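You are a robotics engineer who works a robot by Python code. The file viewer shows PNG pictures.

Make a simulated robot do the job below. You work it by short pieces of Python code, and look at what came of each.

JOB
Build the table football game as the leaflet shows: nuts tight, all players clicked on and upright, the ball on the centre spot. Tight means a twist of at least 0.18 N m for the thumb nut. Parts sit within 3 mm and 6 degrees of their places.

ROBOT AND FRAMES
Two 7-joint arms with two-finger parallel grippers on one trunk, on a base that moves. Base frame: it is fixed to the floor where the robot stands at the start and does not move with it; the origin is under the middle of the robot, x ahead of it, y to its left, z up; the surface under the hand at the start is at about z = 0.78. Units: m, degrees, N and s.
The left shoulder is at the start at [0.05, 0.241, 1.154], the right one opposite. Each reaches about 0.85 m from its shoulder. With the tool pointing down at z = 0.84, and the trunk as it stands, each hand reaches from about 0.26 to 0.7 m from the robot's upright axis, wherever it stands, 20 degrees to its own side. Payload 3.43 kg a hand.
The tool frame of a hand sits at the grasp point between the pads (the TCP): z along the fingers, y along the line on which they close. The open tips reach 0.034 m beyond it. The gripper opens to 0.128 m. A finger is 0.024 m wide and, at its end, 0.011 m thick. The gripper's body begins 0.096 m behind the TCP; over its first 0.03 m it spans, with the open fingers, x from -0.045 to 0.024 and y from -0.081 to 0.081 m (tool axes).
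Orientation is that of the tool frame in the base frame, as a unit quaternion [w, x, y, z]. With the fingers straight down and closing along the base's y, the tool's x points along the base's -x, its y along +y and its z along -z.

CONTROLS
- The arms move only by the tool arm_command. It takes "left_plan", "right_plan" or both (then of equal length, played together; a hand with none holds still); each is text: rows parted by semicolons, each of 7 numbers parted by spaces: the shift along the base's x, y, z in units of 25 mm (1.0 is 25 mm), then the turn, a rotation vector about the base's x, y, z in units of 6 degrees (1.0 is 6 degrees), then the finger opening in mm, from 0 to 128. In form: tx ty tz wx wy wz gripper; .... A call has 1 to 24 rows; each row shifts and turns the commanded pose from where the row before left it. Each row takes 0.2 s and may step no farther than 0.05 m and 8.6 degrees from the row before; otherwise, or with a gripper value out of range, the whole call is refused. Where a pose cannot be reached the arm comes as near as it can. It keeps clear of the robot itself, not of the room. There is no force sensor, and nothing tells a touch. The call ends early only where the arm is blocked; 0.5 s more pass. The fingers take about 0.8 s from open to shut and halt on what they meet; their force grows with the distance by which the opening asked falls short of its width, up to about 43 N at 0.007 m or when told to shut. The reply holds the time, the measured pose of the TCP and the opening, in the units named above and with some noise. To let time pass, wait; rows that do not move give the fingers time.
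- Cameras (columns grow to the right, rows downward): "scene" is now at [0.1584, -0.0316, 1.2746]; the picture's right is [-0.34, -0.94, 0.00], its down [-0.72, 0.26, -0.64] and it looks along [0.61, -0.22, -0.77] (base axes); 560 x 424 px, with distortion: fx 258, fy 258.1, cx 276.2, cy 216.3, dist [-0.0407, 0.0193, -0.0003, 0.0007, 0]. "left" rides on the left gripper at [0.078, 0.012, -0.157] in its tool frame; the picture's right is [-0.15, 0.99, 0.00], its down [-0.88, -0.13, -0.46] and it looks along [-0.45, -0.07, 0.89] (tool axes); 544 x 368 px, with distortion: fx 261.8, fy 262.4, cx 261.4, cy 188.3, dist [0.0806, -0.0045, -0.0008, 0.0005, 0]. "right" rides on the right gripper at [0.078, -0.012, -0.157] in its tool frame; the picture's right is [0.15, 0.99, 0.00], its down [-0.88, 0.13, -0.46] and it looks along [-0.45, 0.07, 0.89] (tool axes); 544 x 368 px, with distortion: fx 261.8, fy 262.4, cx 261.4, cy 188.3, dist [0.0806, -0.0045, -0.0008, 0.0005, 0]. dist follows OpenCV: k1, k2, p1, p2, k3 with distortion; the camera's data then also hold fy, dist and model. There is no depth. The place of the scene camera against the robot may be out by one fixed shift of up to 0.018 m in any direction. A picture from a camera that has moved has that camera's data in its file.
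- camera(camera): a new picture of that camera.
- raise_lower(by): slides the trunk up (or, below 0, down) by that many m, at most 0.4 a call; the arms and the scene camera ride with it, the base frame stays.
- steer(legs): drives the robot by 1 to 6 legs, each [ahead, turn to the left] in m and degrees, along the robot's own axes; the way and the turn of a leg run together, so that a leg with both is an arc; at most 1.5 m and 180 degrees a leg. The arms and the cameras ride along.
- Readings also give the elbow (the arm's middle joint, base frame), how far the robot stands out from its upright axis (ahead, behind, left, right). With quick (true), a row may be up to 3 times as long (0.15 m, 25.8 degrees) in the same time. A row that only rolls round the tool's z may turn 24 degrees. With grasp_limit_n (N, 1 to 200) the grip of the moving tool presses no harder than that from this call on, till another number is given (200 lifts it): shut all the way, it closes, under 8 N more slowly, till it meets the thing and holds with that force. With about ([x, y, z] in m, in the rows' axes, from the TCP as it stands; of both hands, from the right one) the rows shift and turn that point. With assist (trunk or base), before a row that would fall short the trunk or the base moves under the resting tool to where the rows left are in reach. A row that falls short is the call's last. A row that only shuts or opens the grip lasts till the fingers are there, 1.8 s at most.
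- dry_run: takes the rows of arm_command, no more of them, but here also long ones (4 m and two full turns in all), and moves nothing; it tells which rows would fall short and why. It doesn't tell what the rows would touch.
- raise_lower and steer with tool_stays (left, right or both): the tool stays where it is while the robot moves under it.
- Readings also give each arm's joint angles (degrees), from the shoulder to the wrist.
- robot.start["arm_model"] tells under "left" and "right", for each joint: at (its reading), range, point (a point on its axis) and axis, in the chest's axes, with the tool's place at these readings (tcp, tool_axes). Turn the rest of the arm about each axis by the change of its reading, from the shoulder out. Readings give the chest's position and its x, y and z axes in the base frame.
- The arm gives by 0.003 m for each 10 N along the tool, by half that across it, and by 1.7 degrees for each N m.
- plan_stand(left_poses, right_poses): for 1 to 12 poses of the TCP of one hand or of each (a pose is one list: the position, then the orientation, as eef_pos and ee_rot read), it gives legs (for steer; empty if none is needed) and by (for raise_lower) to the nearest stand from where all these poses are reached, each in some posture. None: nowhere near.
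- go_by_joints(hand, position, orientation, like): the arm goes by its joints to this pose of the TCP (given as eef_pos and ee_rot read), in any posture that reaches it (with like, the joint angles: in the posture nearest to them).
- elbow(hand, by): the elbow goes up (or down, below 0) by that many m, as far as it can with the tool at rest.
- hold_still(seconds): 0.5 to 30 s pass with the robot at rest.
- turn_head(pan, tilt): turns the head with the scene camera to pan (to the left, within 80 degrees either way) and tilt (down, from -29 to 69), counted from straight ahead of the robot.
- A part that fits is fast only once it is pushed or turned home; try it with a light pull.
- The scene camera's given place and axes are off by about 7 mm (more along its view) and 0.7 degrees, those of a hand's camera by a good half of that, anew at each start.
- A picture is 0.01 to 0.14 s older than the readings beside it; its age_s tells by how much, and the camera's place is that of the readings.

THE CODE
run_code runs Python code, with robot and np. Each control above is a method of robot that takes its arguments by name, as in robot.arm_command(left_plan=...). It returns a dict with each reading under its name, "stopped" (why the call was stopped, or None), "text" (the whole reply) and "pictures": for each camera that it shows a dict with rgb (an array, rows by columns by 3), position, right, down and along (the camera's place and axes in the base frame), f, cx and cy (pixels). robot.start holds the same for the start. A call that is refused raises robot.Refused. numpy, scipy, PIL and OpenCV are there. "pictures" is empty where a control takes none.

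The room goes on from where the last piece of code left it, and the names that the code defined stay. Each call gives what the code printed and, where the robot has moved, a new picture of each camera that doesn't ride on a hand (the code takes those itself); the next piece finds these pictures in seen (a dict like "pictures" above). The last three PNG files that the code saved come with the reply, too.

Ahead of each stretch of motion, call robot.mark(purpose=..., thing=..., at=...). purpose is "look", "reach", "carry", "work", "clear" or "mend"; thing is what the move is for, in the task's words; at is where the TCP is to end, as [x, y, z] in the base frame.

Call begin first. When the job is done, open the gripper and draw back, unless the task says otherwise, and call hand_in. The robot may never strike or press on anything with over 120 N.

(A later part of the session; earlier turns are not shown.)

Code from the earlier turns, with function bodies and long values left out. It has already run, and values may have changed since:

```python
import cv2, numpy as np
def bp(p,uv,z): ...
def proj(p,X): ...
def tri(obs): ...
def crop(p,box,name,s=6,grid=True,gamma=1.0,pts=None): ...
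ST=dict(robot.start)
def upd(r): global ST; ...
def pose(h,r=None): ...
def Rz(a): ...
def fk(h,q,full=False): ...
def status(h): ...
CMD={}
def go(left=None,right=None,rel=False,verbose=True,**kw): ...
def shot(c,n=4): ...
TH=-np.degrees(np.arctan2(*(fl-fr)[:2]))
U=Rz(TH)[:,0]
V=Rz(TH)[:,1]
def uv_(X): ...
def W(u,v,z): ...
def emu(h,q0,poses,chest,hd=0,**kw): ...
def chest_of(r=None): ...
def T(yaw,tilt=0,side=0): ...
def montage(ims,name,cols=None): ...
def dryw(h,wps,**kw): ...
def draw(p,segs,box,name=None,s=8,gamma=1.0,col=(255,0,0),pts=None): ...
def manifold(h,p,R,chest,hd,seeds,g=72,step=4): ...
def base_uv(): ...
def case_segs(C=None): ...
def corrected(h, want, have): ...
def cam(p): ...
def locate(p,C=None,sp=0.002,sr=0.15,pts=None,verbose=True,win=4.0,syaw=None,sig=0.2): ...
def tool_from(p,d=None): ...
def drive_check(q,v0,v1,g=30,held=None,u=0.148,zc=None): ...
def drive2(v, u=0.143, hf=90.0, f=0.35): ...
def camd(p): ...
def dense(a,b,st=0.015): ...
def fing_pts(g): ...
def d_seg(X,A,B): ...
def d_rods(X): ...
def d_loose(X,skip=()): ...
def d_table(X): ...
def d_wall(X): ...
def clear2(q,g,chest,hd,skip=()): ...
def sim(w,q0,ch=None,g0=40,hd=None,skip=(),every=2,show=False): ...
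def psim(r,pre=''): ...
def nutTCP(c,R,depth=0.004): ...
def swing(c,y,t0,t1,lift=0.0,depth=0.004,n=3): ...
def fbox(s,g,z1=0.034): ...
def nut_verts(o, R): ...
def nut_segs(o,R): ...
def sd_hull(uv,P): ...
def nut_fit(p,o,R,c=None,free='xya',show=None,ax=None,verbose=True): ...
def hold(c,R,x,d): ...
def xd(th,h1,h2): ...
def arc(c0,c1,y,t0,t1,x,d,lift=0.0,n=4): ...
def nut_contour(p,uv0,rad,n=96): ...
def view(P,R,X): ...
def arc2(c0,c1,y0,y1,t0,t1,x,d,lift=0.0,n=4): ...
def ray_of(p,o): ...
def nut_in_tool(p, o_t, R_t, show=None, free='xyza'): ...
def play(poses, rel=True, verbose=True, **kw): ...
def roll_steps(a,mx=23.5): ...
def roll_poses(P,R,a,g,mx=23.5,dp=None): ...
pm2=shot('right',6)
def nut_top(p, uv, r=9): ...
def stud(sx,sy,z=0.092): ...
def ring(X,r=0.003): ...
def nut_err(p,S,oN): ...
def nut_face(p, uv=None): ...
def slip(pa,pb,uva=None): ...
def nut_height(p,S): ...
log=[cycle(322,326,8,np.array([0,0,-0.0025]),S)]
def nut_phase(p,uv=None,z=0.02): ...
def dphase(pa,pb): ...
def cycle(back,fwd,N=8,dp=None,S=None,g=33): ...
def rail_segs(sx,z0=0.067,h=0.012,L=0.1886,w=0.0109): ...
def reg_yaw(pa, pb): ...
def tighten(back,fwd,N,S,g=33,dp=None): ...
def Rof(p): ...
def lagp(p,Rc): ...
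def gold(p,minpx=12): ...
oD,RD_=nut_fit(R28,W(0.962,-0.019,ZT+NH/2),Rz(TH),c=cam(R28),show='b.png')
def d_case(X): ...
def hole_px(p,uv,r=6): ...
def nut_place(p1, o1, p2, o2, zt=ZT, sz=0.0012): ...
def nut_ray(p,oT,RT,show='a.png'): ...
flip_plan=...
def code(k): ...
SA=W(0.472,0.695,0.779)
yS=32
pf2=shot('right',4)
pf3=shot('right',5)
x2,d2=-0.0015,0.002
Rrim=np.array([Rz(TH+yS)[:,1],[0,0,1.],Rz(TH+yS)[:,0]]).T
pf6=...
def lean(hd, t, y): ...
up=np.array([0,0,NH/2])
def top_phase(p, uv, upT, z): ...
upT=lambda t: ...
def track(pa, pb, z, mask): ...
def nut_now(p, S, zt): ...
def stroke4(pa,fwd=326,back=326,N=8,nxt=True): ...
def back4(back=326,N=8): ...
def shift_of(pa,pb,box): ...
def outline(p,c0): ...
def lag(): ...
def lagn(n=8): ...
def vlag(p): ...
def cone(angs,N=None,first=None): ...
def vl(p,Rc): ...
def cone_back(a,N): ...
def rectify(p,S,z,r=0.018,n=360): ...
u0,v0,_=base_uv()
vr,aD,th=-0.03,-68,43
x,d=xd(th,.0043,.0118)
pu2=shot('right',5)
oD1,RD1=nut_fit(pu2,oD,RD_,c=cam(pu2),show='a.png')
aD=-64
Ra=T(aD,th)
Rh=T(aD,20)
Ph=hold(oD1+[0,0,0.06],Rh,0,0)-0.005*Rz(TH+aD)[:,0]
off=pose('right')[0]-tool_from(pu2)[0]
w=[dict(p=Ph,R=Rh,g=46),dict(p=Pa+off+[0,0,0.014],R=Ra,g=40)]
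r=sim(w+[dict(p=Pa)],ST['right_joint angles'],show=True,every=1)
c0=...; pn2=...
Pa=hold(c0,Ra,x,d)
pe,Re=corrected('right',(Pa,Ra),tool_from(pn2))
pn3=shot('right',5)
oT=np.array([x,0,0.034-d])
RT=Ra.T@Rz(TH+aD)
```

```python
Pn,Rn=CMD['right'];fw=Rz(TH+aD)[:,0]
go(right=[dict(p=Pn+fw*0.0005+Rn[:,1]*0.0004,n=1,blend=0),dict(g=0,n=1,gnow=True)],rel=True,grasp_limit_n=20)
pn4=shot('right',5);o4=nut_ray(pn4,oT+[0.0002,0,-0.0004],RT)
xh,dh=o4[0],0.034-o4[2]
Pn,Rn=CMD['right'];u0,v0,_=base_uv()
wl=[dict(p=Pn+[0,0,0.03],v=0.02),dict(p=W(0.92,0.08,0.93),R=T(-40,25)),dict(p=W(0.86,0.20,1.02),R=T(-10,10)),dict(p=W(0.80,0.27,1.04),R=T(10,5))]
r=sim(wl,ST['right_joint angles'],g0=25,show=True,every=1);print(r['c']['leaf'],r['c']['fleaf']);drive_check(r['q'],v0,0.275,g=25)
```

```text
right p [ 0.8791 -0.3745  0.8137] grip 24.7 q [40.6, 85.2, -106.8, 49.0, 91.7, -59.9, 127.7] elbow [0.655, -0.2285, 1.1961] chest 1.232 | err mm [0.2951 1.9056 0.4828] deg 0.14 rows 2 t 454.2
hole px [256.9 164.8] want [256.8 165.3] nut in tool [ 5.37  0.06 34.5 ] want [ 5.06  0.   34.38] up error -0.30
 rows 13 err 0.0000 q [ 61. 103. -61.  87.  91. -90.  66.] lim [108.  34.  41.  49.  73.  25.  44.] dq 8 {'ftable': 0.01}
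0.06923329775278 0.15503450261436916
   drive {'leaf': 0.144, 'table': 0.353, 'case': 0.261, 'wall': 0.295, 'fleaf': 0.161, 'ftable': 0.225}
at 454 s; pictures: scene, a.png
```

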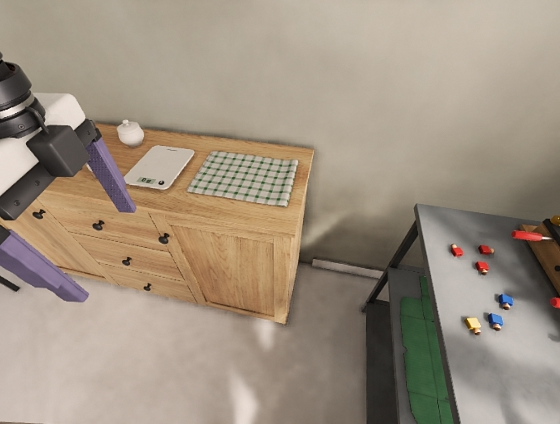

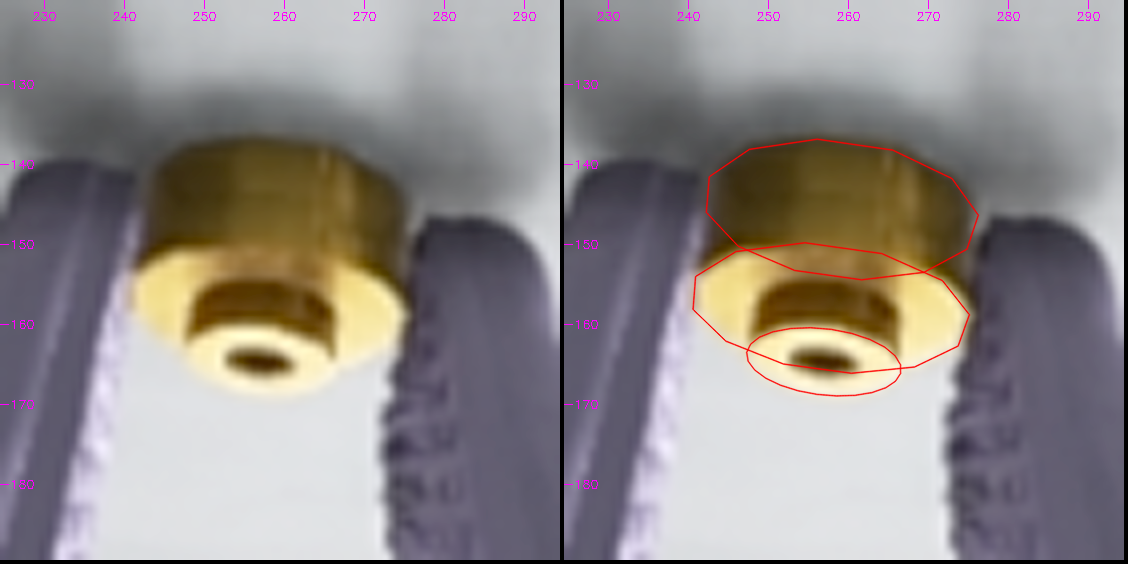

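```python
robot.mark(purpose='carry',thing='thumb nut',at=[float(v) for v in SA+[0,0,0.035]])
go(right=wl,rel=True)
if ST['right_grip_width']>0.023:
    drive_check(ST['right_joint angles'],v0,0.275,g=25)
    drive2(0.275,0.143,90.1)
    w=flip_plan(ST['right_joint angles'],SA,yS,th,xh,dh);dryw('right',w)
    r=sim(w,ST['right_joint angles'],g0=25,every=1)
    if r['err']<0.002 and r['c']['case']>0.03 and r['c']['rods']>0.025:
        go(right=w)
        pf1=shot('right',5);o6=nut_ray(pf1,o4,RT)
        tp,tR=tool_from(pf1);print('nut centre',uv_(tp+tR@o6),uv_(tp-CMD['right'][0])*1e3)
```

```text
right p [ 0.8419 -0.0635  1.0411] grip 24.7 q [59.2, 103.1, -59.1, 87.3, 92.1, -89.2, 66.3] elbow [0.6285, -0.2887, 1.2661] chest 1.230 | err mm [0.0397 1.0857 1.1   ] deg 0.17 rows 13 t 457.2
   drive {'leaf': 0.143, 'table': 0.352, 'case': 0.259, 'wall': 0.295, 'fleaf': 0.16, 'ftable': 0.223}
drive [[0.305, -0.056]] None [ 0.1417  0.2713 90.1562] t 459.6
 rows 13 err 0.0000 q [  56.   37.  -66.   25.  107. -103.   40.] lim [111.  46.  81.  23.  55.  12.  99.] dq 16 {'ftable': -0.002, 'case': 0.037, 'rods': 0.035, 'floose': 0.041}
 rows 13 err 0.0000 q [  49.   43.  -93.  111.   18. -105.  133.] lim [115.  66.  54.  30.  57.  10.  39.] dq 17 {'ftable': -0.0, 'case': 0.045, 'rods': 0.036, 'floose': 0.03}
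dry: every row is in reach
right p [0.734  0.459  0.8217] grip 24.7 q [55.0, 40.2, -63.7, 31.9, 107.0, -103.0, 44.3] elbow [0.7295, 0.2658, 1.0952] chest 1.229 | err mm [-0.8725 -0.3778  2.7503] deg 0.10 rows 12 t 463.0
hole px [256.7 168.1] want [256.9 164.8] nut in tool [ 3.23  0.19 33.6 ] want [ 5.37  0.06 34.5 ] up error 2.12
nut centre [0.4723 0.6968 0.8007] [-1.4041  0.4175  2.3856]
at 463 s; pictures: scene, a.png
```

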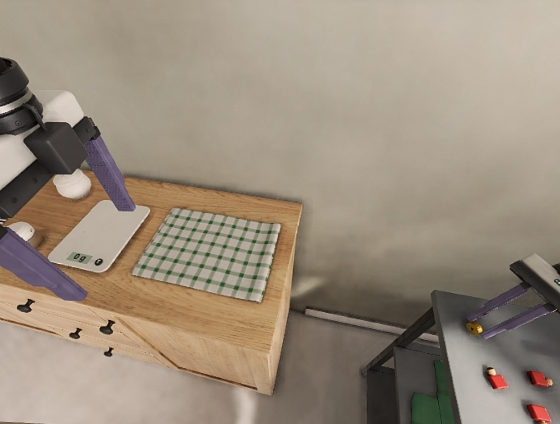

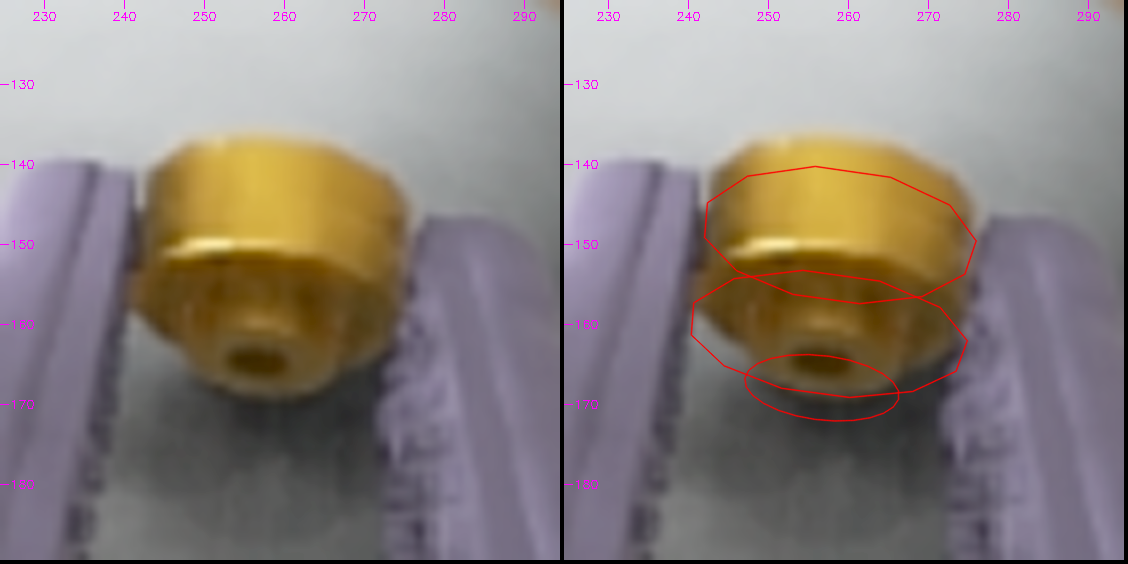

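```python
o6=o4.copy()
robot.mark(purpose='work',thing='thumb nut (turn it flat face up)',at=[float(v) for v in CMD['right'][0]-[0,0,0.0098]])
Pn,Rn=CMD['right']
go(right=[dict(p=Pn+[0,0,-0.0098],n=3,blend=0)],rel=True)
pf2n=shot('right',4);print(uv_(tool_from(pf2n)[0]))
montage([crop(P_,(215,115,305,200),None,6,gamma=0.7) for P_ in(pf1,pf2n,pf2)],'a.png')
```

```text
right p [0.7345 0.458  0.8135] grip 24.7 q [55.1, 38.4, -63.9, 28.0, 106.3, -103.0, 41.9] elbow [0.727, 0.2723, 1.0925] chest 1.229 | err mm [-0.3725 -1.3778  4.3503] deg 0.10 rows 3 t 464.0
[0.4954 0.7092 0.8137]
at 464 s; pictures: scene, a.png
```

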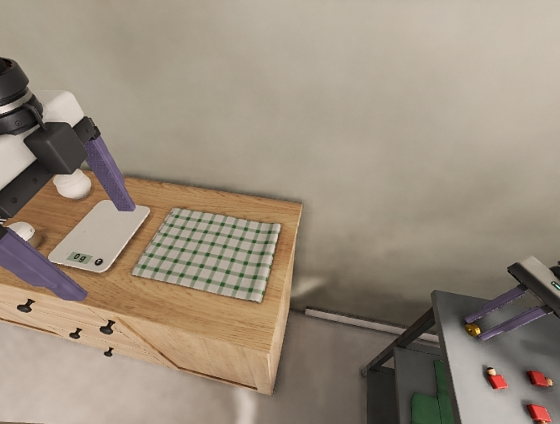

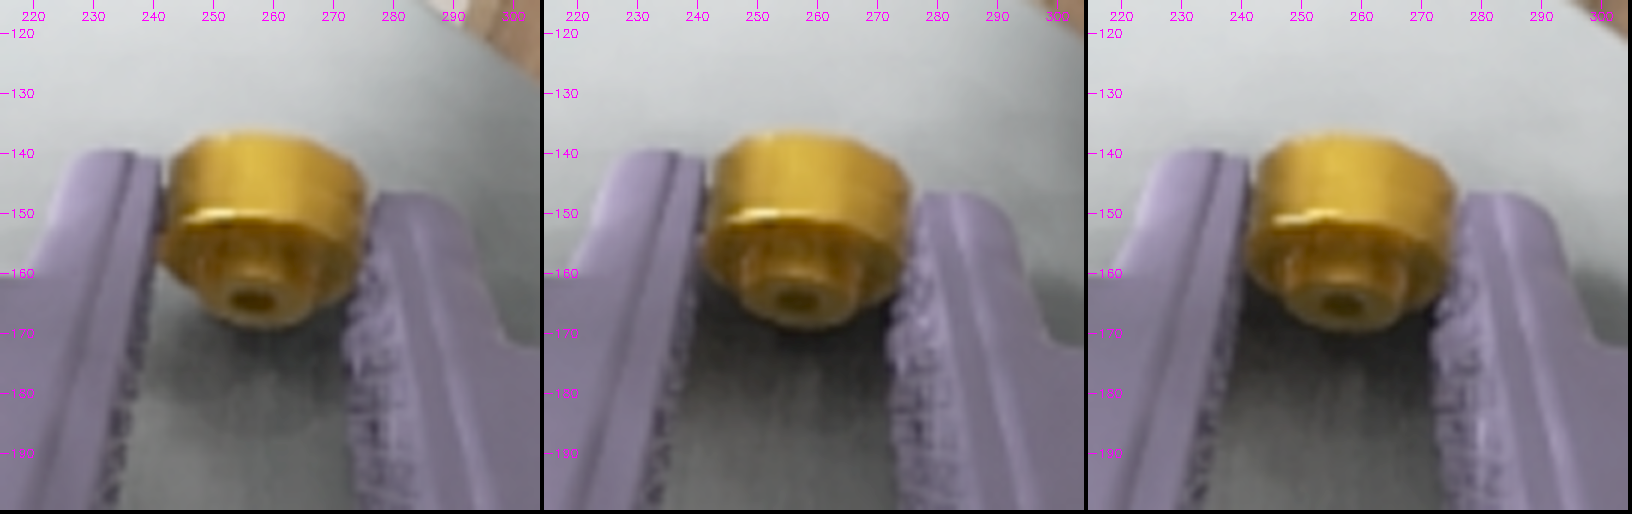

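```python
pf3o=pf3
go(right=[dict(g=36,n=1,gnow=True)],rel=True)
pf3=shot('right',5);tp,tR=tool_from(pf3);Pn,Rn=CMD['right']
c3,r3=outline(pf3,(256,152));c2,r2=outline(pf2n,(258,152));print(c2,c3,outline(pf3o,(255,152)),outline(pf2,(258,152)))
def xshift(pa,pb):
    ga,gb=[(p['rgb'][...,0].astype(np.float32)-p['rgb'][...,2]).clip(20,120) for p in(pa,pb)];m=cv2.matchTemplate(gb[125:180,228:290],ga[134:171,240:278],cv2.TM_CCOEFF_NORMED);j=np.unravel_index(m.argmax(),m.shape);return j[1]-12,j[0]-9,float(m.max())
sx,sy,sc=xshift(pf2n,pf3);print(sx,sy,sc,xshift(pf2,pf3o))
dy=sx*0.00072
c1m=tp+tR@[xh,dy,0.034-dh];print(uv_(c1m));off=Pn-tp;off[2]=-0.0028;print(uv_(off)*1e3)
crop(pf3,(215,115,305,200),'b.png',6,gamma=0.7)
if sc>0.85 and abs(sy)<=1:
    w=[dict(p=Pn+[0,0,0.004]+tR[:,1]*dy,g=42,n=1)]+arc2(c1m+off+[0,0,0.002],c1m+off+[0,0,0.002],yS,yS,th-90,45,x2,d2,0.003)
    r=sim(w,ST['right_joint angles'],g0=36,show=True,every=1)
    go(right=w,rel=True)
    pf4=shot('right',6);t_,R_=tool_from(pf4)
    oo,_=nut_fit(pf4,t_+R_@[-0.001,0,0.034],Rrim,free='xyza',show='a.png');o8=R_.T@(oo-t_)
    X,e=tri([ray_of(pf3,c1m),ray_of(pf4,oo)]);print('size',(o8*1e3).round(2),'tri',(R_.T@(X-t_)*1e3).round(2),e,'prior',(R_.T@(c1m-t_)*1e3).round(2))
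```

```text
right p [0.7355 0.4594 0.8127] grip 35.7 q [55.2, 38.1, -63.9, 27.3, 106.2, -103.1, 41.6] elbow [0.7264, 0.2748, 1.0901] chest 1.229 | err mm [0.6275 0.0222 3.5503] deg 0.10 rows 1 t 465.0
[258.31 152.18] [258.24 151.2 ] (array([254.69, 152.02]), np.float64(16.838)) (array([258.34, 152.65]), np.float64(16.955))
0 -1 0.9827306866645813 (np.int64(-4), np.int64(-1), 0.9779397249221802)
[0.4715 0.6946 0.7924]
[ 0.4339  0.3816 -2.8   ]
 rows 14 err 0.0000 q [  48.   44.  -91.  112.   17. -106.  132.] lim [114.  62.  56.  28.  58.   9.  40.] dq 16 {'ftable': -0.0, 'case': 0.037, 'rods': 0.035, 'floose': 0.029}
right p [0.6825 0.4495 0.8167] grip 41.3 q [48.5, 43.6, -91.1, 112.0, 17.2, -106.3, 132.2] elbow [0.7308, 0.2335, 1.0731] chest 1.231 | err mm [-0.4202 -1.7191  3.5344] deg 0.43 rows 14 t 468.3
nut [0.4702 0.6953 0.7917] turn -1.1 flat heading 2.0 grow -0.00 rms 0.46 n 82
size [ 0.36  0.53 33.3 ] tri [ 0.26 -0.08 33.63] [0.0006186498489693912, 0.0006186498489693899] prior [-0.74 -0.73 33.35]
at 468 s; pictures: scene, b.png, a.png
```

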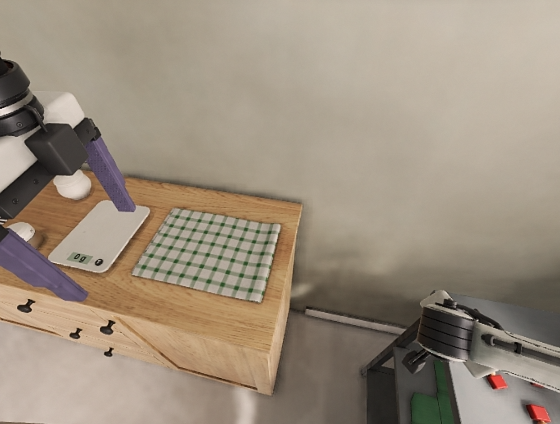

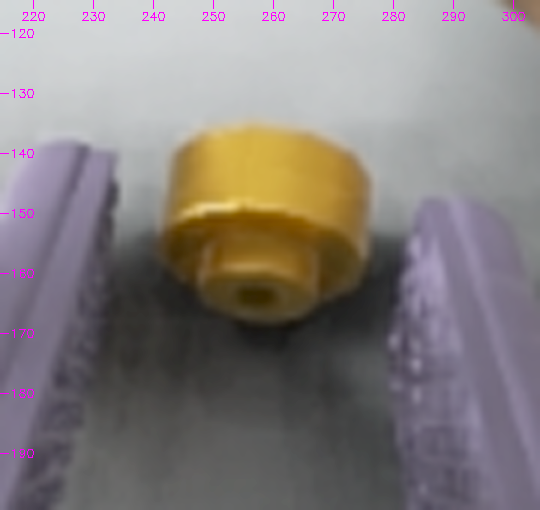

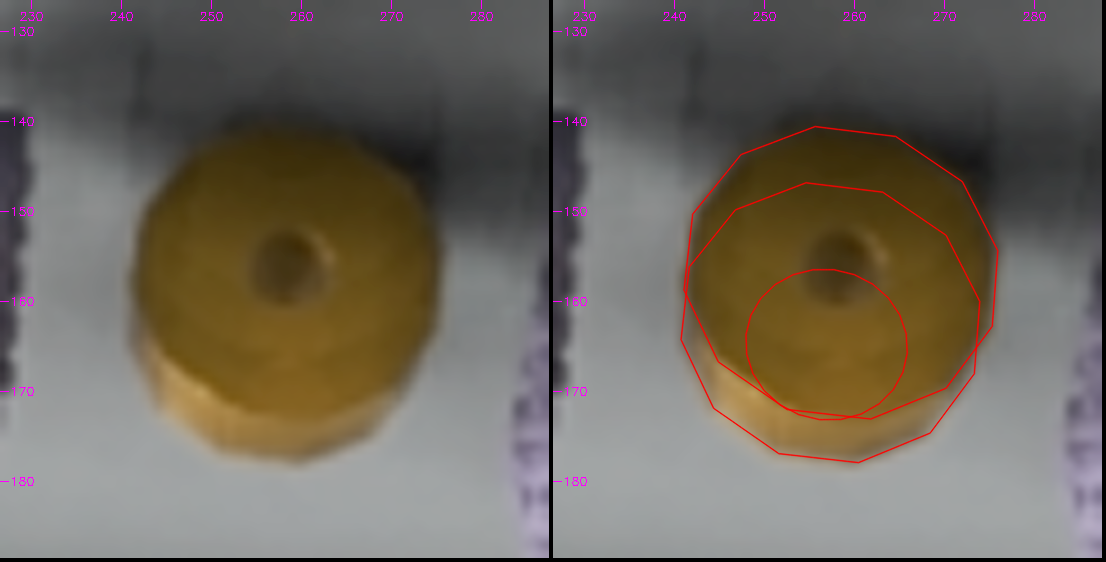

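```python
Pn,Rn=CMD['right'];Pn=Pn+Rn@[0.0018,0.0002,0.0007]
go(right=[dict(p=Pn,g=33,n=1,blend=0),dict(g=0,n=1,gnow=True)],rel=True,grasp_limit_n=20)
pf5=shot('right',4);t_,R_=tool_from(pf5)
oo,_=nut_fit(pf5,t_+R_@[-0.0015,0,0.033],Rrim,free='xyza');o9=R_.T@(oo-t_);print(o9*1e3)
if 22<ST['right_grip_width']*1e3<27:
    P1=Pn+[0,0,0.014];ps=[(Pn+[0,0,0.005],Rn,0),(P1,Rn,0)]+roll_poses(P1,Rn,-180,0)
    o=emu('right',ST['right_joint angles'],ps,*chest_of());print(np.round(o[-1][0]),max(e for q,e in o),{k:round(min(clear2(q,25,*chest_of())[k] for q,e in o),3) for k in('table','ftable','loose','rods')})
    play(ps)
    pf6n=shot('right',6);montage([crop(P_,(215,115,305,200),None,6,gamma=0.6) for P_ in(pf5,pf6n,pf6)],'a.png')
    for P_ in(pf6n,pf6): t_,R_=tool_from(P_);print(uv_(t_+R_@[-0.0015,0,0.032]),P_['r']['right_eef_pos'],nut_top(P_,(258,159)))
```

```text
right p [0.6813 0.4506 0.8133] grip 24.8 q [48.2, 43.4, -91.1, 111.6, 16.9, -106.2, 132.3] elbow [0.7324, 0.2381, 1.0746] chest 1.231 | err mm [-0.8207 -0.6954  1.9021] deg 0.43 rows 2 t 469.7
nut [0.4712 0.6955 0.792 ] turn -4.4 flat heading 2.0 grow -0.00 rms 0.66 n 54
[-2.3343  0.0876 34.0983]
[  84.   33. -134.  113.   42.  -92.  -22.] 9.37828203151606e-07 {'table': np.float64(0.074), 'ftable': np.float64(0.002), 'loose': np.float64(0.093), 'rods': np.float64(0.16)}
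right p [0.683  0.4488 0.8279] grip 24.7 q [82.1, 34.5, -130.9, 113.9, 39.8, -93.7, -23.5] elbow [0.7288, 0.3218, 1.1851] chest 1.231 | err mm [ 0.9 -2.5  2.5] deg 0.25 rows 11 t 472.3
[0.47   0.6936 0.8044] [0.683, 0.4488, 0.8279] [257.9469 159.2451]
[0.4712 0.6911 0.8048] [0.6833, 0.4463, 0.8268] [258.0367 159.1527]
at 472 s; pictures: scene, a.png
```

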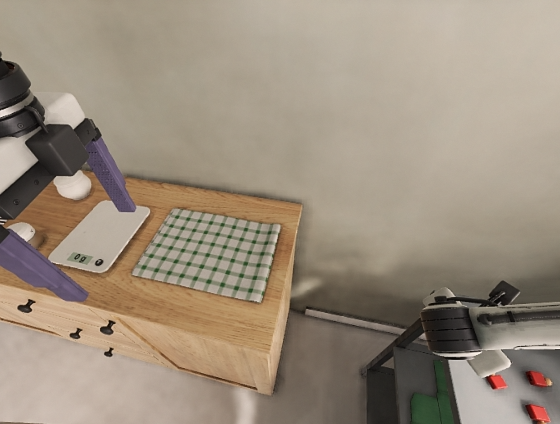

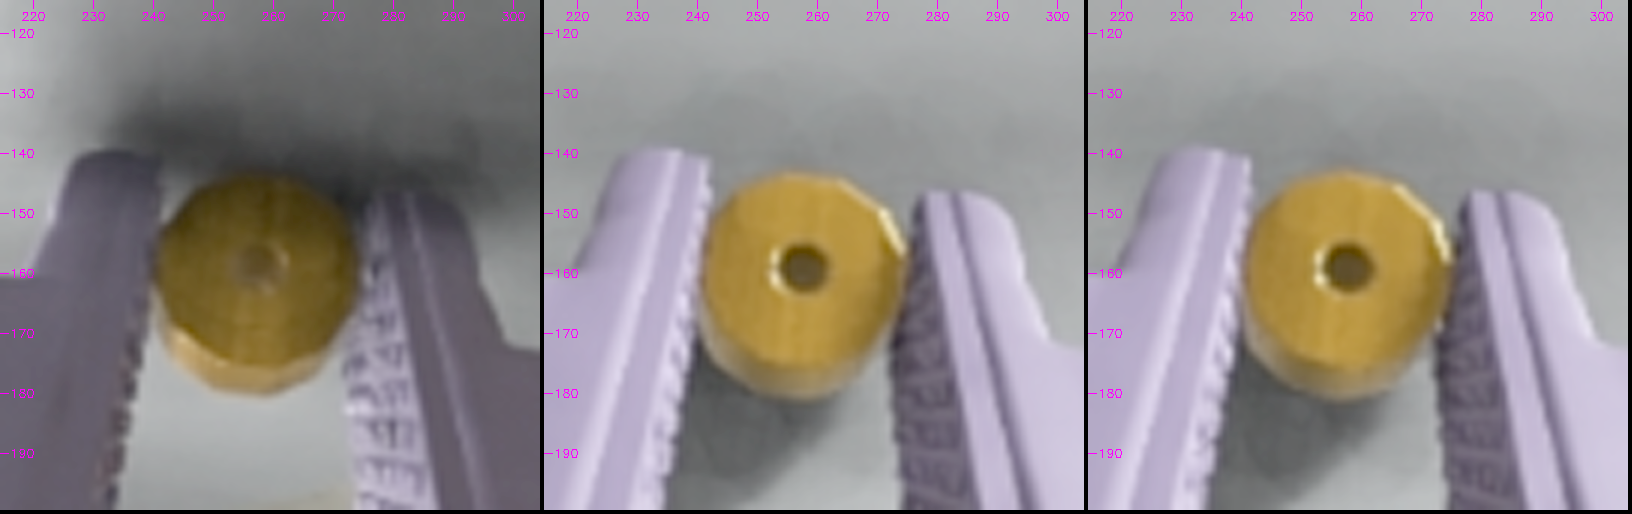

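```python
Pn,Rn=CMD['right'];o9=np.array([-0.0017,0.0002,0.0327])
go(right=[dict(p=Pn+[0,0,-0.0146],n=3,blend=0),dict(g=36,n=1,gnow=True)],rel=True)
pf7=shot('right',6);Pn,Rn=CMD['right'];tp,tR=tool_from(pf7)
h7=nut_top(pf7,(257,159));print(h7)
cg=tp+tR@o9;off=Pn-tp;print(uv_(cg),uv_(off)*1e3)
cg=bp(cam(pf7),h7,(cg+up)[2])-up;print(uv_(cg))
w=arc2(cg+off+[0,0,0.001],cg+off+[0,0,0.002],yS+180,yS+180,-45,0,0.0005,0.0055,0.002,n=3);w[0]['g']=42
r=sim(w,ST['right_joint angles'],g0=36,show=True,every=1)
if abs(h7-[257.5,159.3]).max()<5:
    go(right=w,rel=True)
    pf8=shot('right',6);tp,tR=tool_from(pf8);uv=proj(cam(pf8),(cg+up)[None])[0];h8=nut_top(pf8,uv);print(uv,h8)
    X,e=tri([(cam(pf7),h7),(cam(pf8),h8)]);print(uv_(X),e,'in tool',(tR.T@(X-tp)*1e3).round(2),'prior',(tR.T@(cg+up-tp)*1e3).round(2))
    zt_=(tR.T@(X-tp))[2];print(top_phase(pf8,h8,upT(0),zt_),top_phase(pm2,nut_top(pm2,(257,163)),upT(0),0.027))
    montage([crop(P_,(215,115,305,200),None,6,gamma=0.6) for P_ in(pf7,pf8)],'a.png')
```

```text
right p [0.6821 0.4502 0.8139] grip 35.4 q [78.2, 35.0, -128.0, 111.8, 37.8, -94.4, -25.3] elbow [0.7301, 0.321, 1.1623] chest 1.229 | err mm [-0.0207 -1.0954  3.1021] deg 0.28 rows 4 t 473.9
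[258.5848 158.0248]
[0.4693 0.6925 0.7889] [ 0.5493  1.1135 -2.4492]
[0.4705 0.6927 0.7889]
 rows 7 err 0.0000 q [  87.   58. -119.  100.   82.  -59.  -77.] lim [83. 61. 20. 31. 82. 25. 95.] dq 11 {'ftable': -0.002, 'floose': 0.029}
right p [0.7054 0.4535 0.8193] grip 42.2 q [85.7, 59.2, -117.4, 100.9, 81.1, -60.2, -77.0] elbow [0.7822, 0.2082, 1.207] chest 1.229 | err mm [ 0.9071 -0.5591  2.3656] deg 0.21 rows 7 t 475.6
[257.498  164.5258] [256.0177 166.3637]
[0.4695 0.6927 0.7957] [0.00041956722466172594, 0.0004195672246617387] in tool [-1.32 -0.15 23.38] prior [-0.5   0.36 25.17]
(0.6, np.float64(0.133), 12.7, array([-1.19, -0.61, 23.38])) (11.3, np.float64(0.133), 12.75, array([ 0.43,  0.7 , 27.  ]))
at 476 s; pictures: scene, a.png
```

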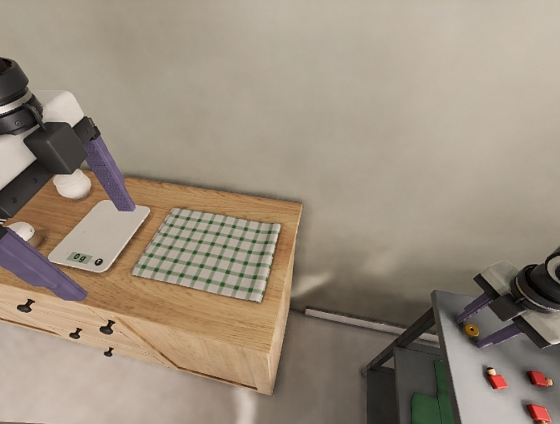

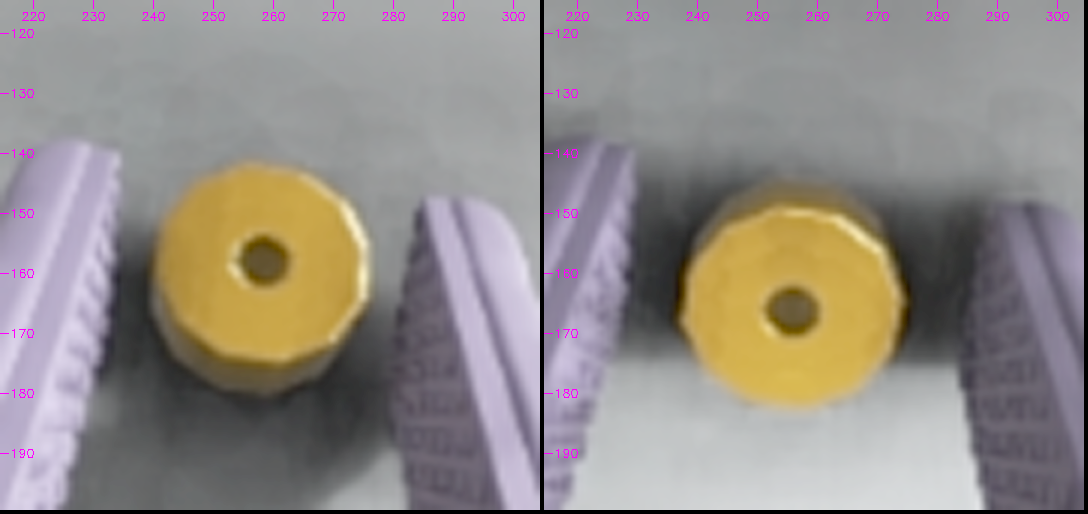

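```python
Pn,Rn=CMD['right'];Pn=Pn+Rn@[-0.0011,-0.0007,0.0010]
robot.mark(purpose='reach',thing='thumb nut',at=[float(v) for v in Pn])
go(right=[dict(p=Pn,g=32,n=1,blend=0),dict(g=0,n=1,gnow=True)],rel=True,grasp_limit_n=20)
pf9=shot('right',6);h9=nut_top(pf9,(257,165));tt=top_phase(pf9,h9,upT(0),0.0223);print(h9,tt)
oN=np.array([tt[3][0]*1e-3,tt[3][1]*1e-3,0.0375])
for S_,ys in((stud(1,-1),(190,200,210)),(stud(-1,-1),(180,195,210,225))):
  for y0 in ys:
    Pst=S_+[0,0,0.0375]
    w=[dict(p=Pn+[0,0,0.07]),dict(p=W(0.60,0.58,0.97),R=T(210)),dict(p=Pst+[0,0,0.05]-0.04*U+0.05*V,R=T(y0)),dict(p=Pst+[0,0,0.018],v=0.03),dict(p=Pst-[0,0,0.006])]
    r=sim(w,ST['right_joint angles'],g0=25,every=1);psim(r,'%s %d'%(uv_(S_)[:2].round(2),y0))
    ps=roll_poses(Pst-[0,0,0.009],T(y0),326,33);o=emu('right',r['q'],ps,*chest_of());cl=[clear2(q,33,*chest_of()) for q,e in o]
    print('     roll',np.round(o[-1][0]),'err %.4f'%max(e for q,e in o),{k:round(float(min(c[k] for c in cl)),3) for k in('leaf','case','rods','fcase','frods')})
```

```text
right p [0.7035 0.4529 0.8186] grip 24.7 q [85.5, 59.0, -117.3, 100.9, 81.0, -60.1, -76.9] elbow [0.7809, 0.2051, 1.2083] chest 1.229 | err mm [ 0.2027 -1.6792  2.6656] deg 0.29 rows 2 t 477.1
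[257.2537 165.0549] (-3.1, np.float64(0.04), 12.56, array([ 0.55,  0.05, 22.3 ]))
[0.93 0.35] 190 rows 18 err 0.0000 q [ 111.  117. -110.   57.   83.  -84. -158.] lim [59. 26. 30. 24. 78. 22. 14.] dq 9 {'ftable': 0.025, 'fcase': -0.001, 'frods': 0.024, 'floose': 0.037}
     roll [ 128.  120. -109.   57.   67.  -92.  165.] err 0.0000 {'leaf': 0.031, 'case': 0.119, 'rods': 0.143, 'fcase': -0.001, 'frods': 0.019}
[0.93 0.35] 200 rows 18 err 0.0000 q [ 110.  117. -110.   57.   83.  -83. -168.] lim [60. 26. 30. 24. 78. 22.  4.] dq 9 {'ftable': 0.025, 'fcase': -0.001, 'frods': 0.023, 'floose': 0.037}
     roll [ 127.  120. -109.   57.   67.  -92.  155.] err 0.0000 {'leaf': 0.033, 'case': 0.119, 'rods': 0.143, 'fcase': -0.001, 'frods': 0.019}
[0.93 0.35] 210 rows 18 err 0.0432 q [  90.  119. -101.   69.   94.  -80. -170.] lim [63. 26. 30. 24. 70. 22.  2.] dq 17 {'ftable': 0.025, 'fcase': 0.021, 'frods': 0.049, 'floose': 0.037}
     roll [  77.  112. -108.   57.  112.  -68.  146.] err 0.0000 {'leaf': 0.107, 'case': 0.119, 'rods': 0.143, 'fcase': 0.0, 'frods': 0.019}
[0.72 0.34] 180 rows 15 err 0.0000 q [  94.  145. -107.  119.   80.  -79. -115.] lim [63.  2. 30. 15. 78. 20. 57.] dq 11 {'leaf': 0.056, 'ftable': 0.025, 'fcase': -0.001, 'frods': 0.024, 'floose': 0.037}
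     roll [ 159.  147.  -99.   77.   28. -104.  161.] err 0.1674 {'leaf': -0.018, 'case': 0.045, 'rods': 0.063, 'fcase': -0.034, 'frods': 0.019}
[0.72 0.34] 195 rows 15 err 0.0000 q [  94.  145. -107.  119.   80.  -78. -129.] lim [63.  2. 30. 15. 78. 20. 43.] dq 11 {'ftable': 0.025, 'fcase': -0.001, 'frods': 0.024, 'floose': 0.037}
     roll [ 134.  147. -104.   91.   55. -102.  164.] err 0.1185 {'leaf': -0.035, 'case': 0.083, 'rods': 0.112, 'fcase': -0.032, 'frods': 0.019}
[0.72 0.34] 210 rows 15 err 0.0000 q [  94.  145. -107.  119.   80.  -78. -144.] lim [64.  2. 30. 15. 78. 20. 28.] dq 11 {'ftable': 0.025, 'fcase': -0.002, 'frods': 0.023, 'floose': 0.037}
     roll [ 130.  147. -105.  109.   61. -109.  168.] err 0.0435 {'leaf': -0.01, 'case': 0.12, 'rods': 0.148, 'fcase': 0.0, 'frods': 0.019}
[0.72 0.34] 225 rows 15 err 0.0000 q [ 101.  147. -108.  119.   76.  -85. -161.] lim [64.  0. 30. 15. 78. 20. 11.] dq 11 {'leaf': 0.059, 'ftable': 0.025, 'fcase': -0.004, 'frods': 0.024, 'floose': 0.037}
     roll [ 103.  147. -108.  118.   75.  -85.  165.] err 0.0000 {'leaf': 0.049, 'case': 0.119, 'rods': 0.148, 'fcase': -0.001, 'frods': 0.019}
at 477 s; pictures: scene
```

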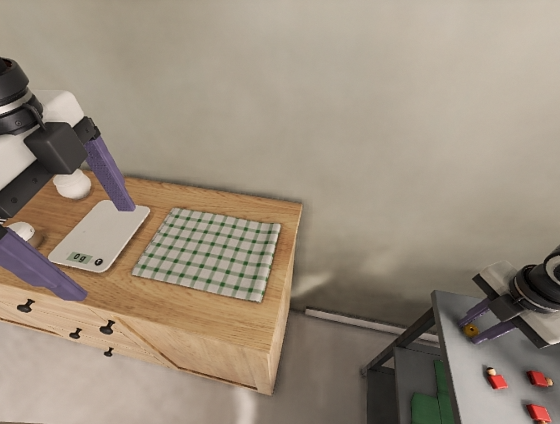

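```python
for l in log: print(l[0]['r']['right_joint angles'],uv_(np.array(l[0]['r']['right_elbow'])).round(3),l[1]['r']['right_joint angles'],uv_(np.array(l[1]['r']['right_elbow'])).round(3))
q0=np.array(log[1][0]['r']['right_joint angles']);ch=np.array(log[1][0]['r']['chest position']);P_,R_=fk('right',q0);hd=TH+90;P_=Rz(hd)@P_+ch;R_=Rz(hd)@R_
print(np.round(emu('right',q0,roll_poses(P_,R_,326,0),ch,hd)[-1][0]))
for nm,S_ in(('far',stud(1,-1)),('near',stud(-1,-1))):
  for vr in(0.271,0.2,0.13):
    ch=W(0.143,vr,1.23);Pst=S_+[0,0,0.0285];M=manifold('right',Pst,T(30),ch,TH+90,[[90,110,-100,70,90,-80,0]],step=5);rows=[]
    for q in M:
        c=clear2(q,33,ch,TH+90);el=uv_(Rz(TH+90)@fk('right',q,True)[2][3]+ch);rows.append((el[1],el[2],c['leaf'],*q))
    rows=np.array(sorted(rows,key=lambda r:r[3]));print(nm,vr)
    for r_ in rows[::max(1,len(rows)//9)]: print('   elbow v %.2f z %.2f leaf %.3f'%tuple(r_[:3]),r_[3:].round(0))
```

```text
[91.0, 73.6, -109.8, 72.9, 96.3, -72.5, -164.1] [0.679 0.404 1.228] [93.4, 73.6, -113.0, 73.4, 97.0, -71.6, 162.4] [0.677 0.403 1.23 ]
[91.2, 74.0, -109.5, 73.8, 95.6, -72.8, -163.4] [0.68  0.402 1.227] [92.7, 74.0, -111.7, 74.0, 96.2, -72.1, 162.5] [0.679 0.4   1.23 ]
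[89.9, 74.2, -107.9, 73.7, 95.4, -73.0, -163.8] [0.679 0.402 1.225] [94.8, 73.6, -114.7, 73.7, 97.3, -71.5, 162.6] [0.68  0.404 1.232]
[90.5, 74.2, -108.5, 73.7, 95.5, -73.0, -163.9] [0.679 0.401 1.228] [95.1, 73.5, -114.9, 73.6, 97.6, -71.4, 162.2] [0.677 0.404 1.235]
[  95.   74. -115.   74.   97.  -72.  162.]
far 0.271
   elbow v 0.30 z 1.31 leaf 0.199 [ 13. 108. -89.  57. 163. -53. -19.]
   elbow v 0.28 z 1.30 leaf 0.190 [ 27. 108. -94.  57. 151. -54. -14.]
   elbow v 0.26 z 1.29 leaf 0.178 [ 42. 109. -99.  57. 140. -57.  -9.]
   elbow v 0.25 z 1.27 leaf 0.164 [  57.  110. -104.   57.  128.  -61.   -5.]
   elbow v 0.23 z 1.25 leaf 0.146 [  71.  111. -107.   57.  117.  -66.   -1.]
   elbow v 0.22 z 1.23 leaf 0.123 [  86.  113. -110.   57.  105.  -71.    1.]
   elbow v 0.21 z 1.20 leaf 0.097 [ 100.  116. -111.   57.   93.  -78.    2.]
   elbow v 0.21 z 1.17 leaf 0.065 [ 114.  118. -111.   57.   80.  -85.    2.]
   elbow v 0.21 z 1.14 leaf 0.034 [ 127.  120. -109.   57.   68.  -91.   -0.]
   elbow v 0.23 z 1.11 leaf 0.007 [ 140.  123. -107.   57.   54.  -98.   -4.]
   elbow v 0.25 z 1.09 leaf -0.003 [ 152.  124. -104.   57.   40. -103.   -9.]
   elbow v 0.28 z 1.07 leaf 0.010 [ 164.  126. -101.   57.   26. -107.  -15.]
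far 0.2
   elbow v 0.27 z 1.30 leaf 0.179 [ -8. 106. -64.  53. 160. -55. -11.]
   elbow v 0.25 z 1.29 leaf 0.171 [  7. 104. -70.  53. 149. -57.  -6.]
   elbow v 0.23 z 1.28 leaf 0.163 [ 22. 103. -77.  53. 139. -59.  -2.]
   elbow v 0.22 z 1.27 leaf 0.154 [ 38. 103. -85.  53. 130. -62.   1.]
   elbow v 0.21 z 1.26 leaf 0.145 [ 53. 103. -94.  53. 122. -65.   3.]
   elbow v 0.20 z 1.24 leaf 0.134 [  69.  103. -102.   53.  114.  -68.    5.]
   elbow v 0.19 z 1.23 leaf 0.120 [  85.  104. -109.   53.  106.  -72.    6.]
   elbow v 0.18 z 1.21 leaf 0.103 [ 101.  106. -116.   53.   96.  -76.    7.]
   elbow v 0.18 z 1.18 leaf 0.081 [ 117.  108. -120.   53.   86.  -82.    7.]
   elbow v 0.18 z 1.16 leaf 0.054 [ 131.  111. -122.   53.   74.  -88.    6.]
   elbow v 0.19 z 1.13 leaf 0.027 [ 145.  115. -122.   53.   62.  -94.    4.]
   elbow v 0.21 z 1.11 leaf 0.002 [ 157.  118. -120.   53.   48.  -99.    0.]
far 0.13
   elbow v 0.24 z 1.28 leaf 0.159 [-40. 106. -32.  45. 160. -59.  -6.]
   elbow v 0.22 z 1.27 leaf 0.152 [-29. 102. -30.  45. 145. -62.  -0.]
   elbow v 0.20 z 1.26 leaf 0.143 [-16.  98. -32.  45. 133. -65.   4.]
   elbow v 0.20 z 1.25 leaf 0.135 [ -0.  95. -40.  45. 125. -67.   6.]
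   elbow v 0.19 z 1.24 leaf 0.130 [ 16.  94. -52.  45. 120. -69.   7.]
   elbow v 0.19 z 1.24 leaf 0.126 [ 31.  93. -64.  45. 117. -70.   7.]
   elbow v 0.18 z 1.23 leaf 0.123 [ 46.  93. -77.  45. 114. -71.   8.]
   elbow v 0.18 z 1.23 leaf 0.121 [ 61.  93. -90.  45. 112. -71.   8.]
   elbow v 0.18 z 1.23 leaf 0.118 [  76.   93. -103.   45.  110.  -72.    9.]
   elbow v 0.18 z 1.22 leaf 0.115 [  91.   93. -116.   45.  108.  -73.    9.]
   elbow v 0.18 z 1.22 leaf 0.111 [ 107.   94. -128.   45.  105.  -74.    9.]
   elbow v 0.17 z 1.21 leaf 0.104 [ 122.   95. -139.   45.  100.  -76.   10.]
near 0.271
   elbow v 0.31 z 1.42 leaf 0.047 [  3. 133. -87. 119. 161. -15. -10.]
   elbow v 0.30 z 1.42 leaf 0.047 [  6. 132. -88. 119. 154. -16.  -3.]
   elbow v 0.29 z 1.42 leaf 0.047 [  8. 132. -89. 119. 147. -17.   3.]
   elbow v 0.28 z 1.42 leaf 0.047 [ 12. 132. -90. 119. 139. -18.   9.]
   elbow v 0.27 z 1.42 leaf 0.047 [ 15. 132. -91. 119. 133. -20.  15.]
   elbow v 0.25 z 1.41 leaf 0.047 [ 20. 133. -93. 119. 126. -22.  20.]
   elbow v 0.24 z 1.41 leaf 0.047 [ 25. 133. -94. 119. 120. -25.  25.]
   elbow v 0.22 z 1.40 leaf 0.047 [ 30. 133. -96. 119. 114. -29.  29.]
   elbow v 0.20 z 1.39 leaf 0.047 [ 37. 134. -98. 119. 108. -33.  32.]
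   elbow v 0.18 z 1.37 leaf 0.047 [  43.  134. -100.  119.  104.  -37.   34.]
   elbow v 0.16 z 1.36 leaf 0.047 [  51.  135. -102.  119.  100.  -43.   36.]
   elbow v 0.14 z 1.34 leaf 0.047 [  58.  136. -103.  119.   96.  -48.   37.]
   elbow v 0.12 z 1.32 leaf 0.047 [  65.  138. -105.  119.   92.  -54.   38.]
   elbow v 0.11 z 1.29 leaf 0.047 [  72.  139. -106.  119.   89.  -59.   38.]
   elbow v 0.10 z 1.27 leaf 0.047 [  79.  141. -107.  119.   86.  -65.   37.]
   elbow v 0.09 z 1.24 leaf 0.047 [  86.  143. -108.  119.   83.  -71.   37.]
   elbow v 0.08 z 1.21 leaf 0.047 [  93.  144. -108.  119.   80.  -77.   36.]
near 0.2
   elbow v 0.29 z 1.42 leaf 0.047 [ -9. 132. -70. 116. 160. -17.   3.]
   elbow v 0.27 z 1.42 leaf 0.047 [ -3. 131. -72. 116. 146. -19.  15.]
   elbow v 0.24 z 1.41 leaf 0.047 [  4. 129. -74. 116. 132. -22.  26.]
   elbow v 0.21 z 1.40 leaf 0.047 [ 14. 128. -78. 116. 119. -28.  36.]
   elbow v 0.18 z 1.38 leaf 0.047 [ 27. 126. -83. 116. 109. -35.  42.]
   elbow v 0.14 z 1.35 leaf 0.047 [ 42. 126. -89. 116. 101. -44.  46.]
   elbow v 0.11 z 1.32 leaf 0.047 [ 57. 126. -95. 116.  95. -53.  47.]
   elbow v 0.08 z 1.28 leaf 0.047 [  72.  128. -101.  116.   89.  -62.   48.]
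   elbow v 0.07 z 1.23 leaf 0.047 [  87.  130. -107.  116.   83.  -72.   47.]
   elbow v 0.06 z 1.18 leaf 0.047 [ 102.  133. -111.  116.   77.  -83.   45.]
   elbow v 0.06 z 1.13 leaf 0.029 [ 116.  138. -114.  116.   70.  -94.   42.]
   elbow v 0.08 z 1.07 leaf -0.003 [ 130.  142. -115.  116.   63. -104.   37.]
near 0.13
   elbow v 0.26 z 1.41 leaf 0.047 [-20. 133. -54. 111. 158. -21.  14.]
   elbow v 0.22 z 1.40 leaf 0.047 [-10. 128. -56. 111. 137. -25.  31.]
   elbow v 0.17 z 1.38 leaf 0.047 [  6. 123. -61. 111. 118. -34.  45.]
   elbow v 0.13 z 1.35 leaf 0.047 [ 26. 118. -71. 111. 105. -45.  51.]
   elbow v 0.09 z 1.31 leaf 0.047 [ 49. 116. -83. 111.  96. -56.  54.]
   elbow v 0.07 z 1.26 leaf 0.047 [ 73. 116. -97. 111.  89. -66.  55.]
   elbow v 0.05 z 1.21 leaf 0.047 [  96.  118. -110.  111.   82.  -77.   54.]
   elbow v 0.05 z 1.15 leaf 0.039 [ 119.  124. -120.  111.   73.  -90.   51.]
   elbow v 0.06 z 1.07 leaf -0.014 [ 139.  132. -126.  111.   62. -104.   45.]
at 477 s; pictures: none, as the robot has not moved
```

```python
S3=stud(1,-1);y0=188;Rw=T(y0);Pst=S3-Rw@oN;fw=Rz(TH+y0)[:,0]
Pn,Rn=CMD['right'];off=Pn-tool_from(pf9)[0];off[2]=-0.001
robot.mark(purpose='carry',thing='thumb nut',at=[float(v) for v in Pst])
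w=[dict(p=Pn+[0,0,0.07]),dict(p=W(0.60,0.60,0.97),R=T(208)),dict(p=Pst+[0,0,0.05]-0.06*U+0.05*V,R=Rw),dict(p=Pst+off+[0,0,0.016]+0.012*fw,v=0.03)]
r=sim(w,ST['right_joint angles'],g0=25,show=True,every=1);print(r['c']['leaf'])
go(right=w,rel=True)
print({k:round(float(v),3) for k,v in clear2(ST['right_joint angles'],25,*chest_of()).items()})
r=upd(robot.elbow(hand='right',by=float(1.25-ST['right_elbow'][2])));print(r['stopped'],status('right'),ST['t']);CMD.pop('right',None)
ph1=shot('right',6);locate(ph1,win=6);nut_err(ph1,S3,oN)
draw(camd(ph1),case_segs()+ring(S3,0.002),(0,0,544,368),'r.png',2.4);draw(camd(ph1),ring(S3,0.002),(225,105,295,185),'a.png',10,gamma=0.7)
```

```text
rows 17 err 0.0000 q [ 108.  120. -104.   63.   81.  -87. -153.] lim [62. 25. 31. 27. 77. 21. 19.] dq 8 {'ftable': 0.026, 'fcase': 0.014, 'frods': 0.044, 'floose': 0.038}
0.07436222307675602
right p [ 0.98   -0.0451  0.93  ] grip 24.7 q [106.7, 120.2, -104.3, 62.7, 82.8, -86.3, -153.9] elbow [0.6825, -0.0845, 1.1864] chest 1.232 | err mm [-0.6188 -2.5283  2.6735] deg 0.29 rows 17 t 481.0
{'leaf': 0.08, 'fleaf': 0.281, 'table': 0.245, 'ftable': 0.115, 'case': 0.146, 'fcase': 0.016, 'wall': 0.127, 'rods': 0.173, 'frods': 0.047, 'loose': 0.33, 'floose': 0.304}
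None right p [ 0.9799 -0.0446  0.9297] grip 24.7 q [81.5, 117.3, -102.4, 62.9, 103.2, -74.1, -154.4] elbow [0.6923, -0.0781, 1.2431] chest 1.230 482.4
locate: n 100 rms 0.13 d mm [-0.99  0.28  1.01] deg [ 0.01 -0.22 -0.02] sd [0.66 0.54 0.36]
collar - stud top (case) mm [-12.76  -0.83  18.35] tilt [0.13 0.27]
at 482 s; pictures: scene, r.png, a.png
```

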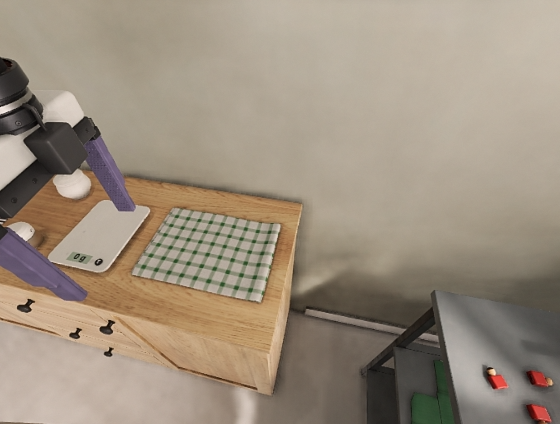

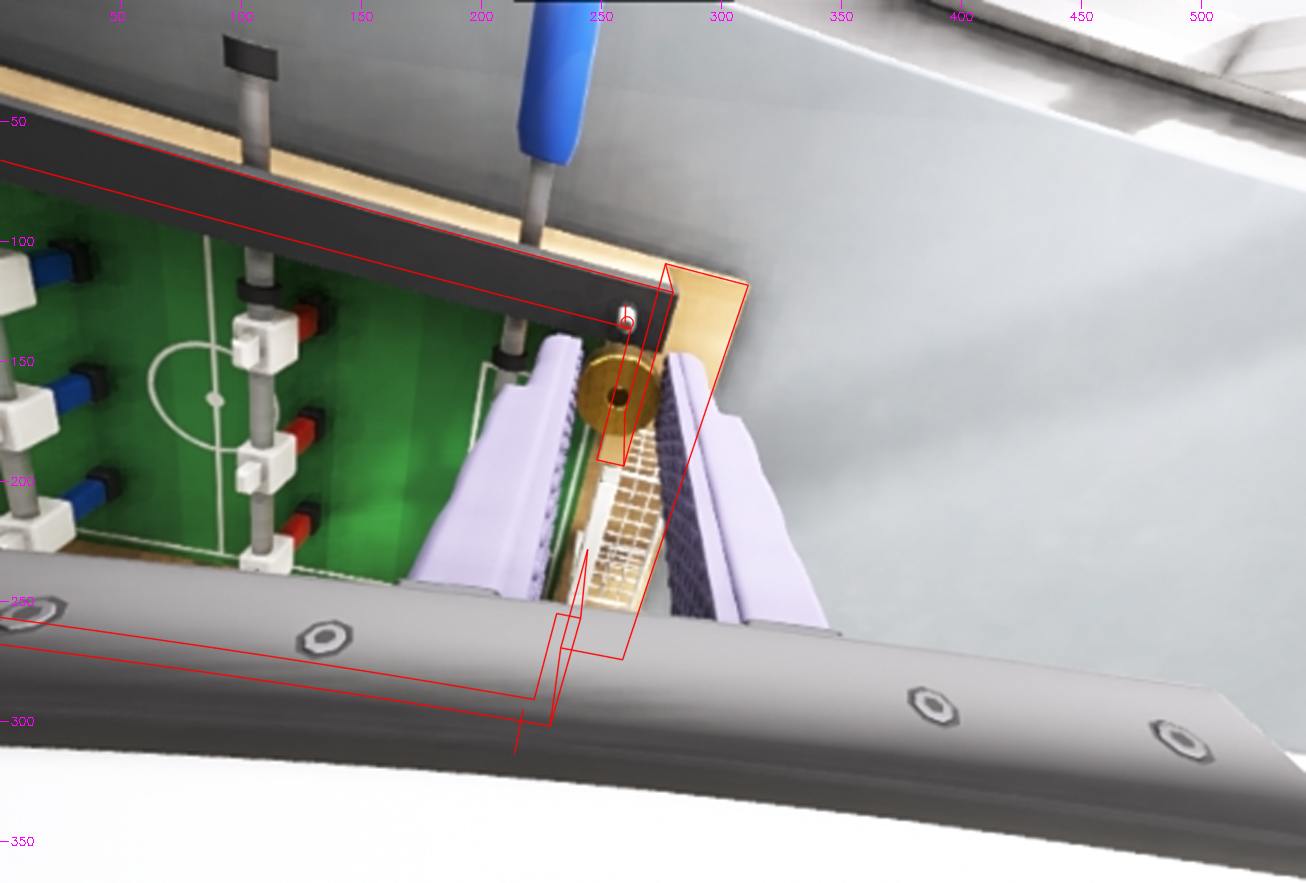

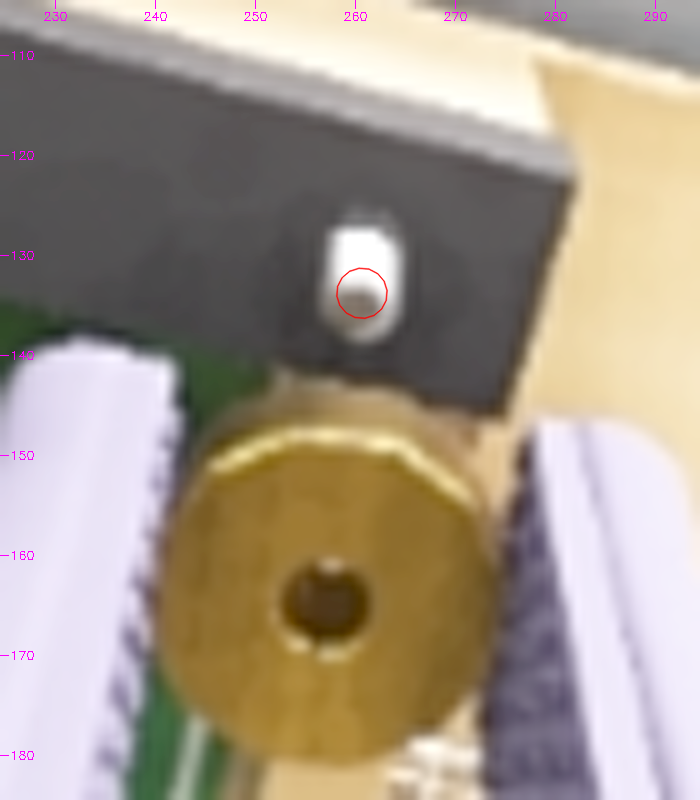

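```python
want=(S3-Rw@oN,Rw);have=tool_from(ph1);CMD['right']=pose('right')
pe,Re=corrected('right',want,have)
go(right=[dict(p=pe+[0,0,0.009]+0.002*fw,R=Re,n=2,blend=0),dict(p=pe+[0,0,0.005],n=1)],rel=True)
ph2=shot('right',6);locate(ph2,win=5);e=nut_err(ph2,S3,oN);print(nut_top(ph2,(257,165)))
montage([draw(camd(ph2),case_segs()+ring(S3,0.002),(205,100,305,200),None,7,gamma=0.7),crop(ph2,(205,100,305,200),None,7,gamma=0.7)],'a.png')
```

```text
right p [ 0.9923 -0.0463  0.9167] grip 24.7 q [83.5, 113.9, -106.4, 57.2, 104.7, -72.9, -157.0] elbow [0.7055, -0.0662, 1.2365] chest 1.230 | err mm [0.0569 2.0042 0.3526] deg 0.27 rows 3 t 483.3
locate: n 76 rms 0.13 d mm [-1.02  0.93  2.09] deg [-0.18 -0.17  0.06] sd [0.77 0.95 0.68]
collar - stud top (case) mm [-0.43  1.    5.27] tilt [ 0.19 -0.41]
[257.6546 164.7138]
at 483 s; pictures: scene, a.png
```

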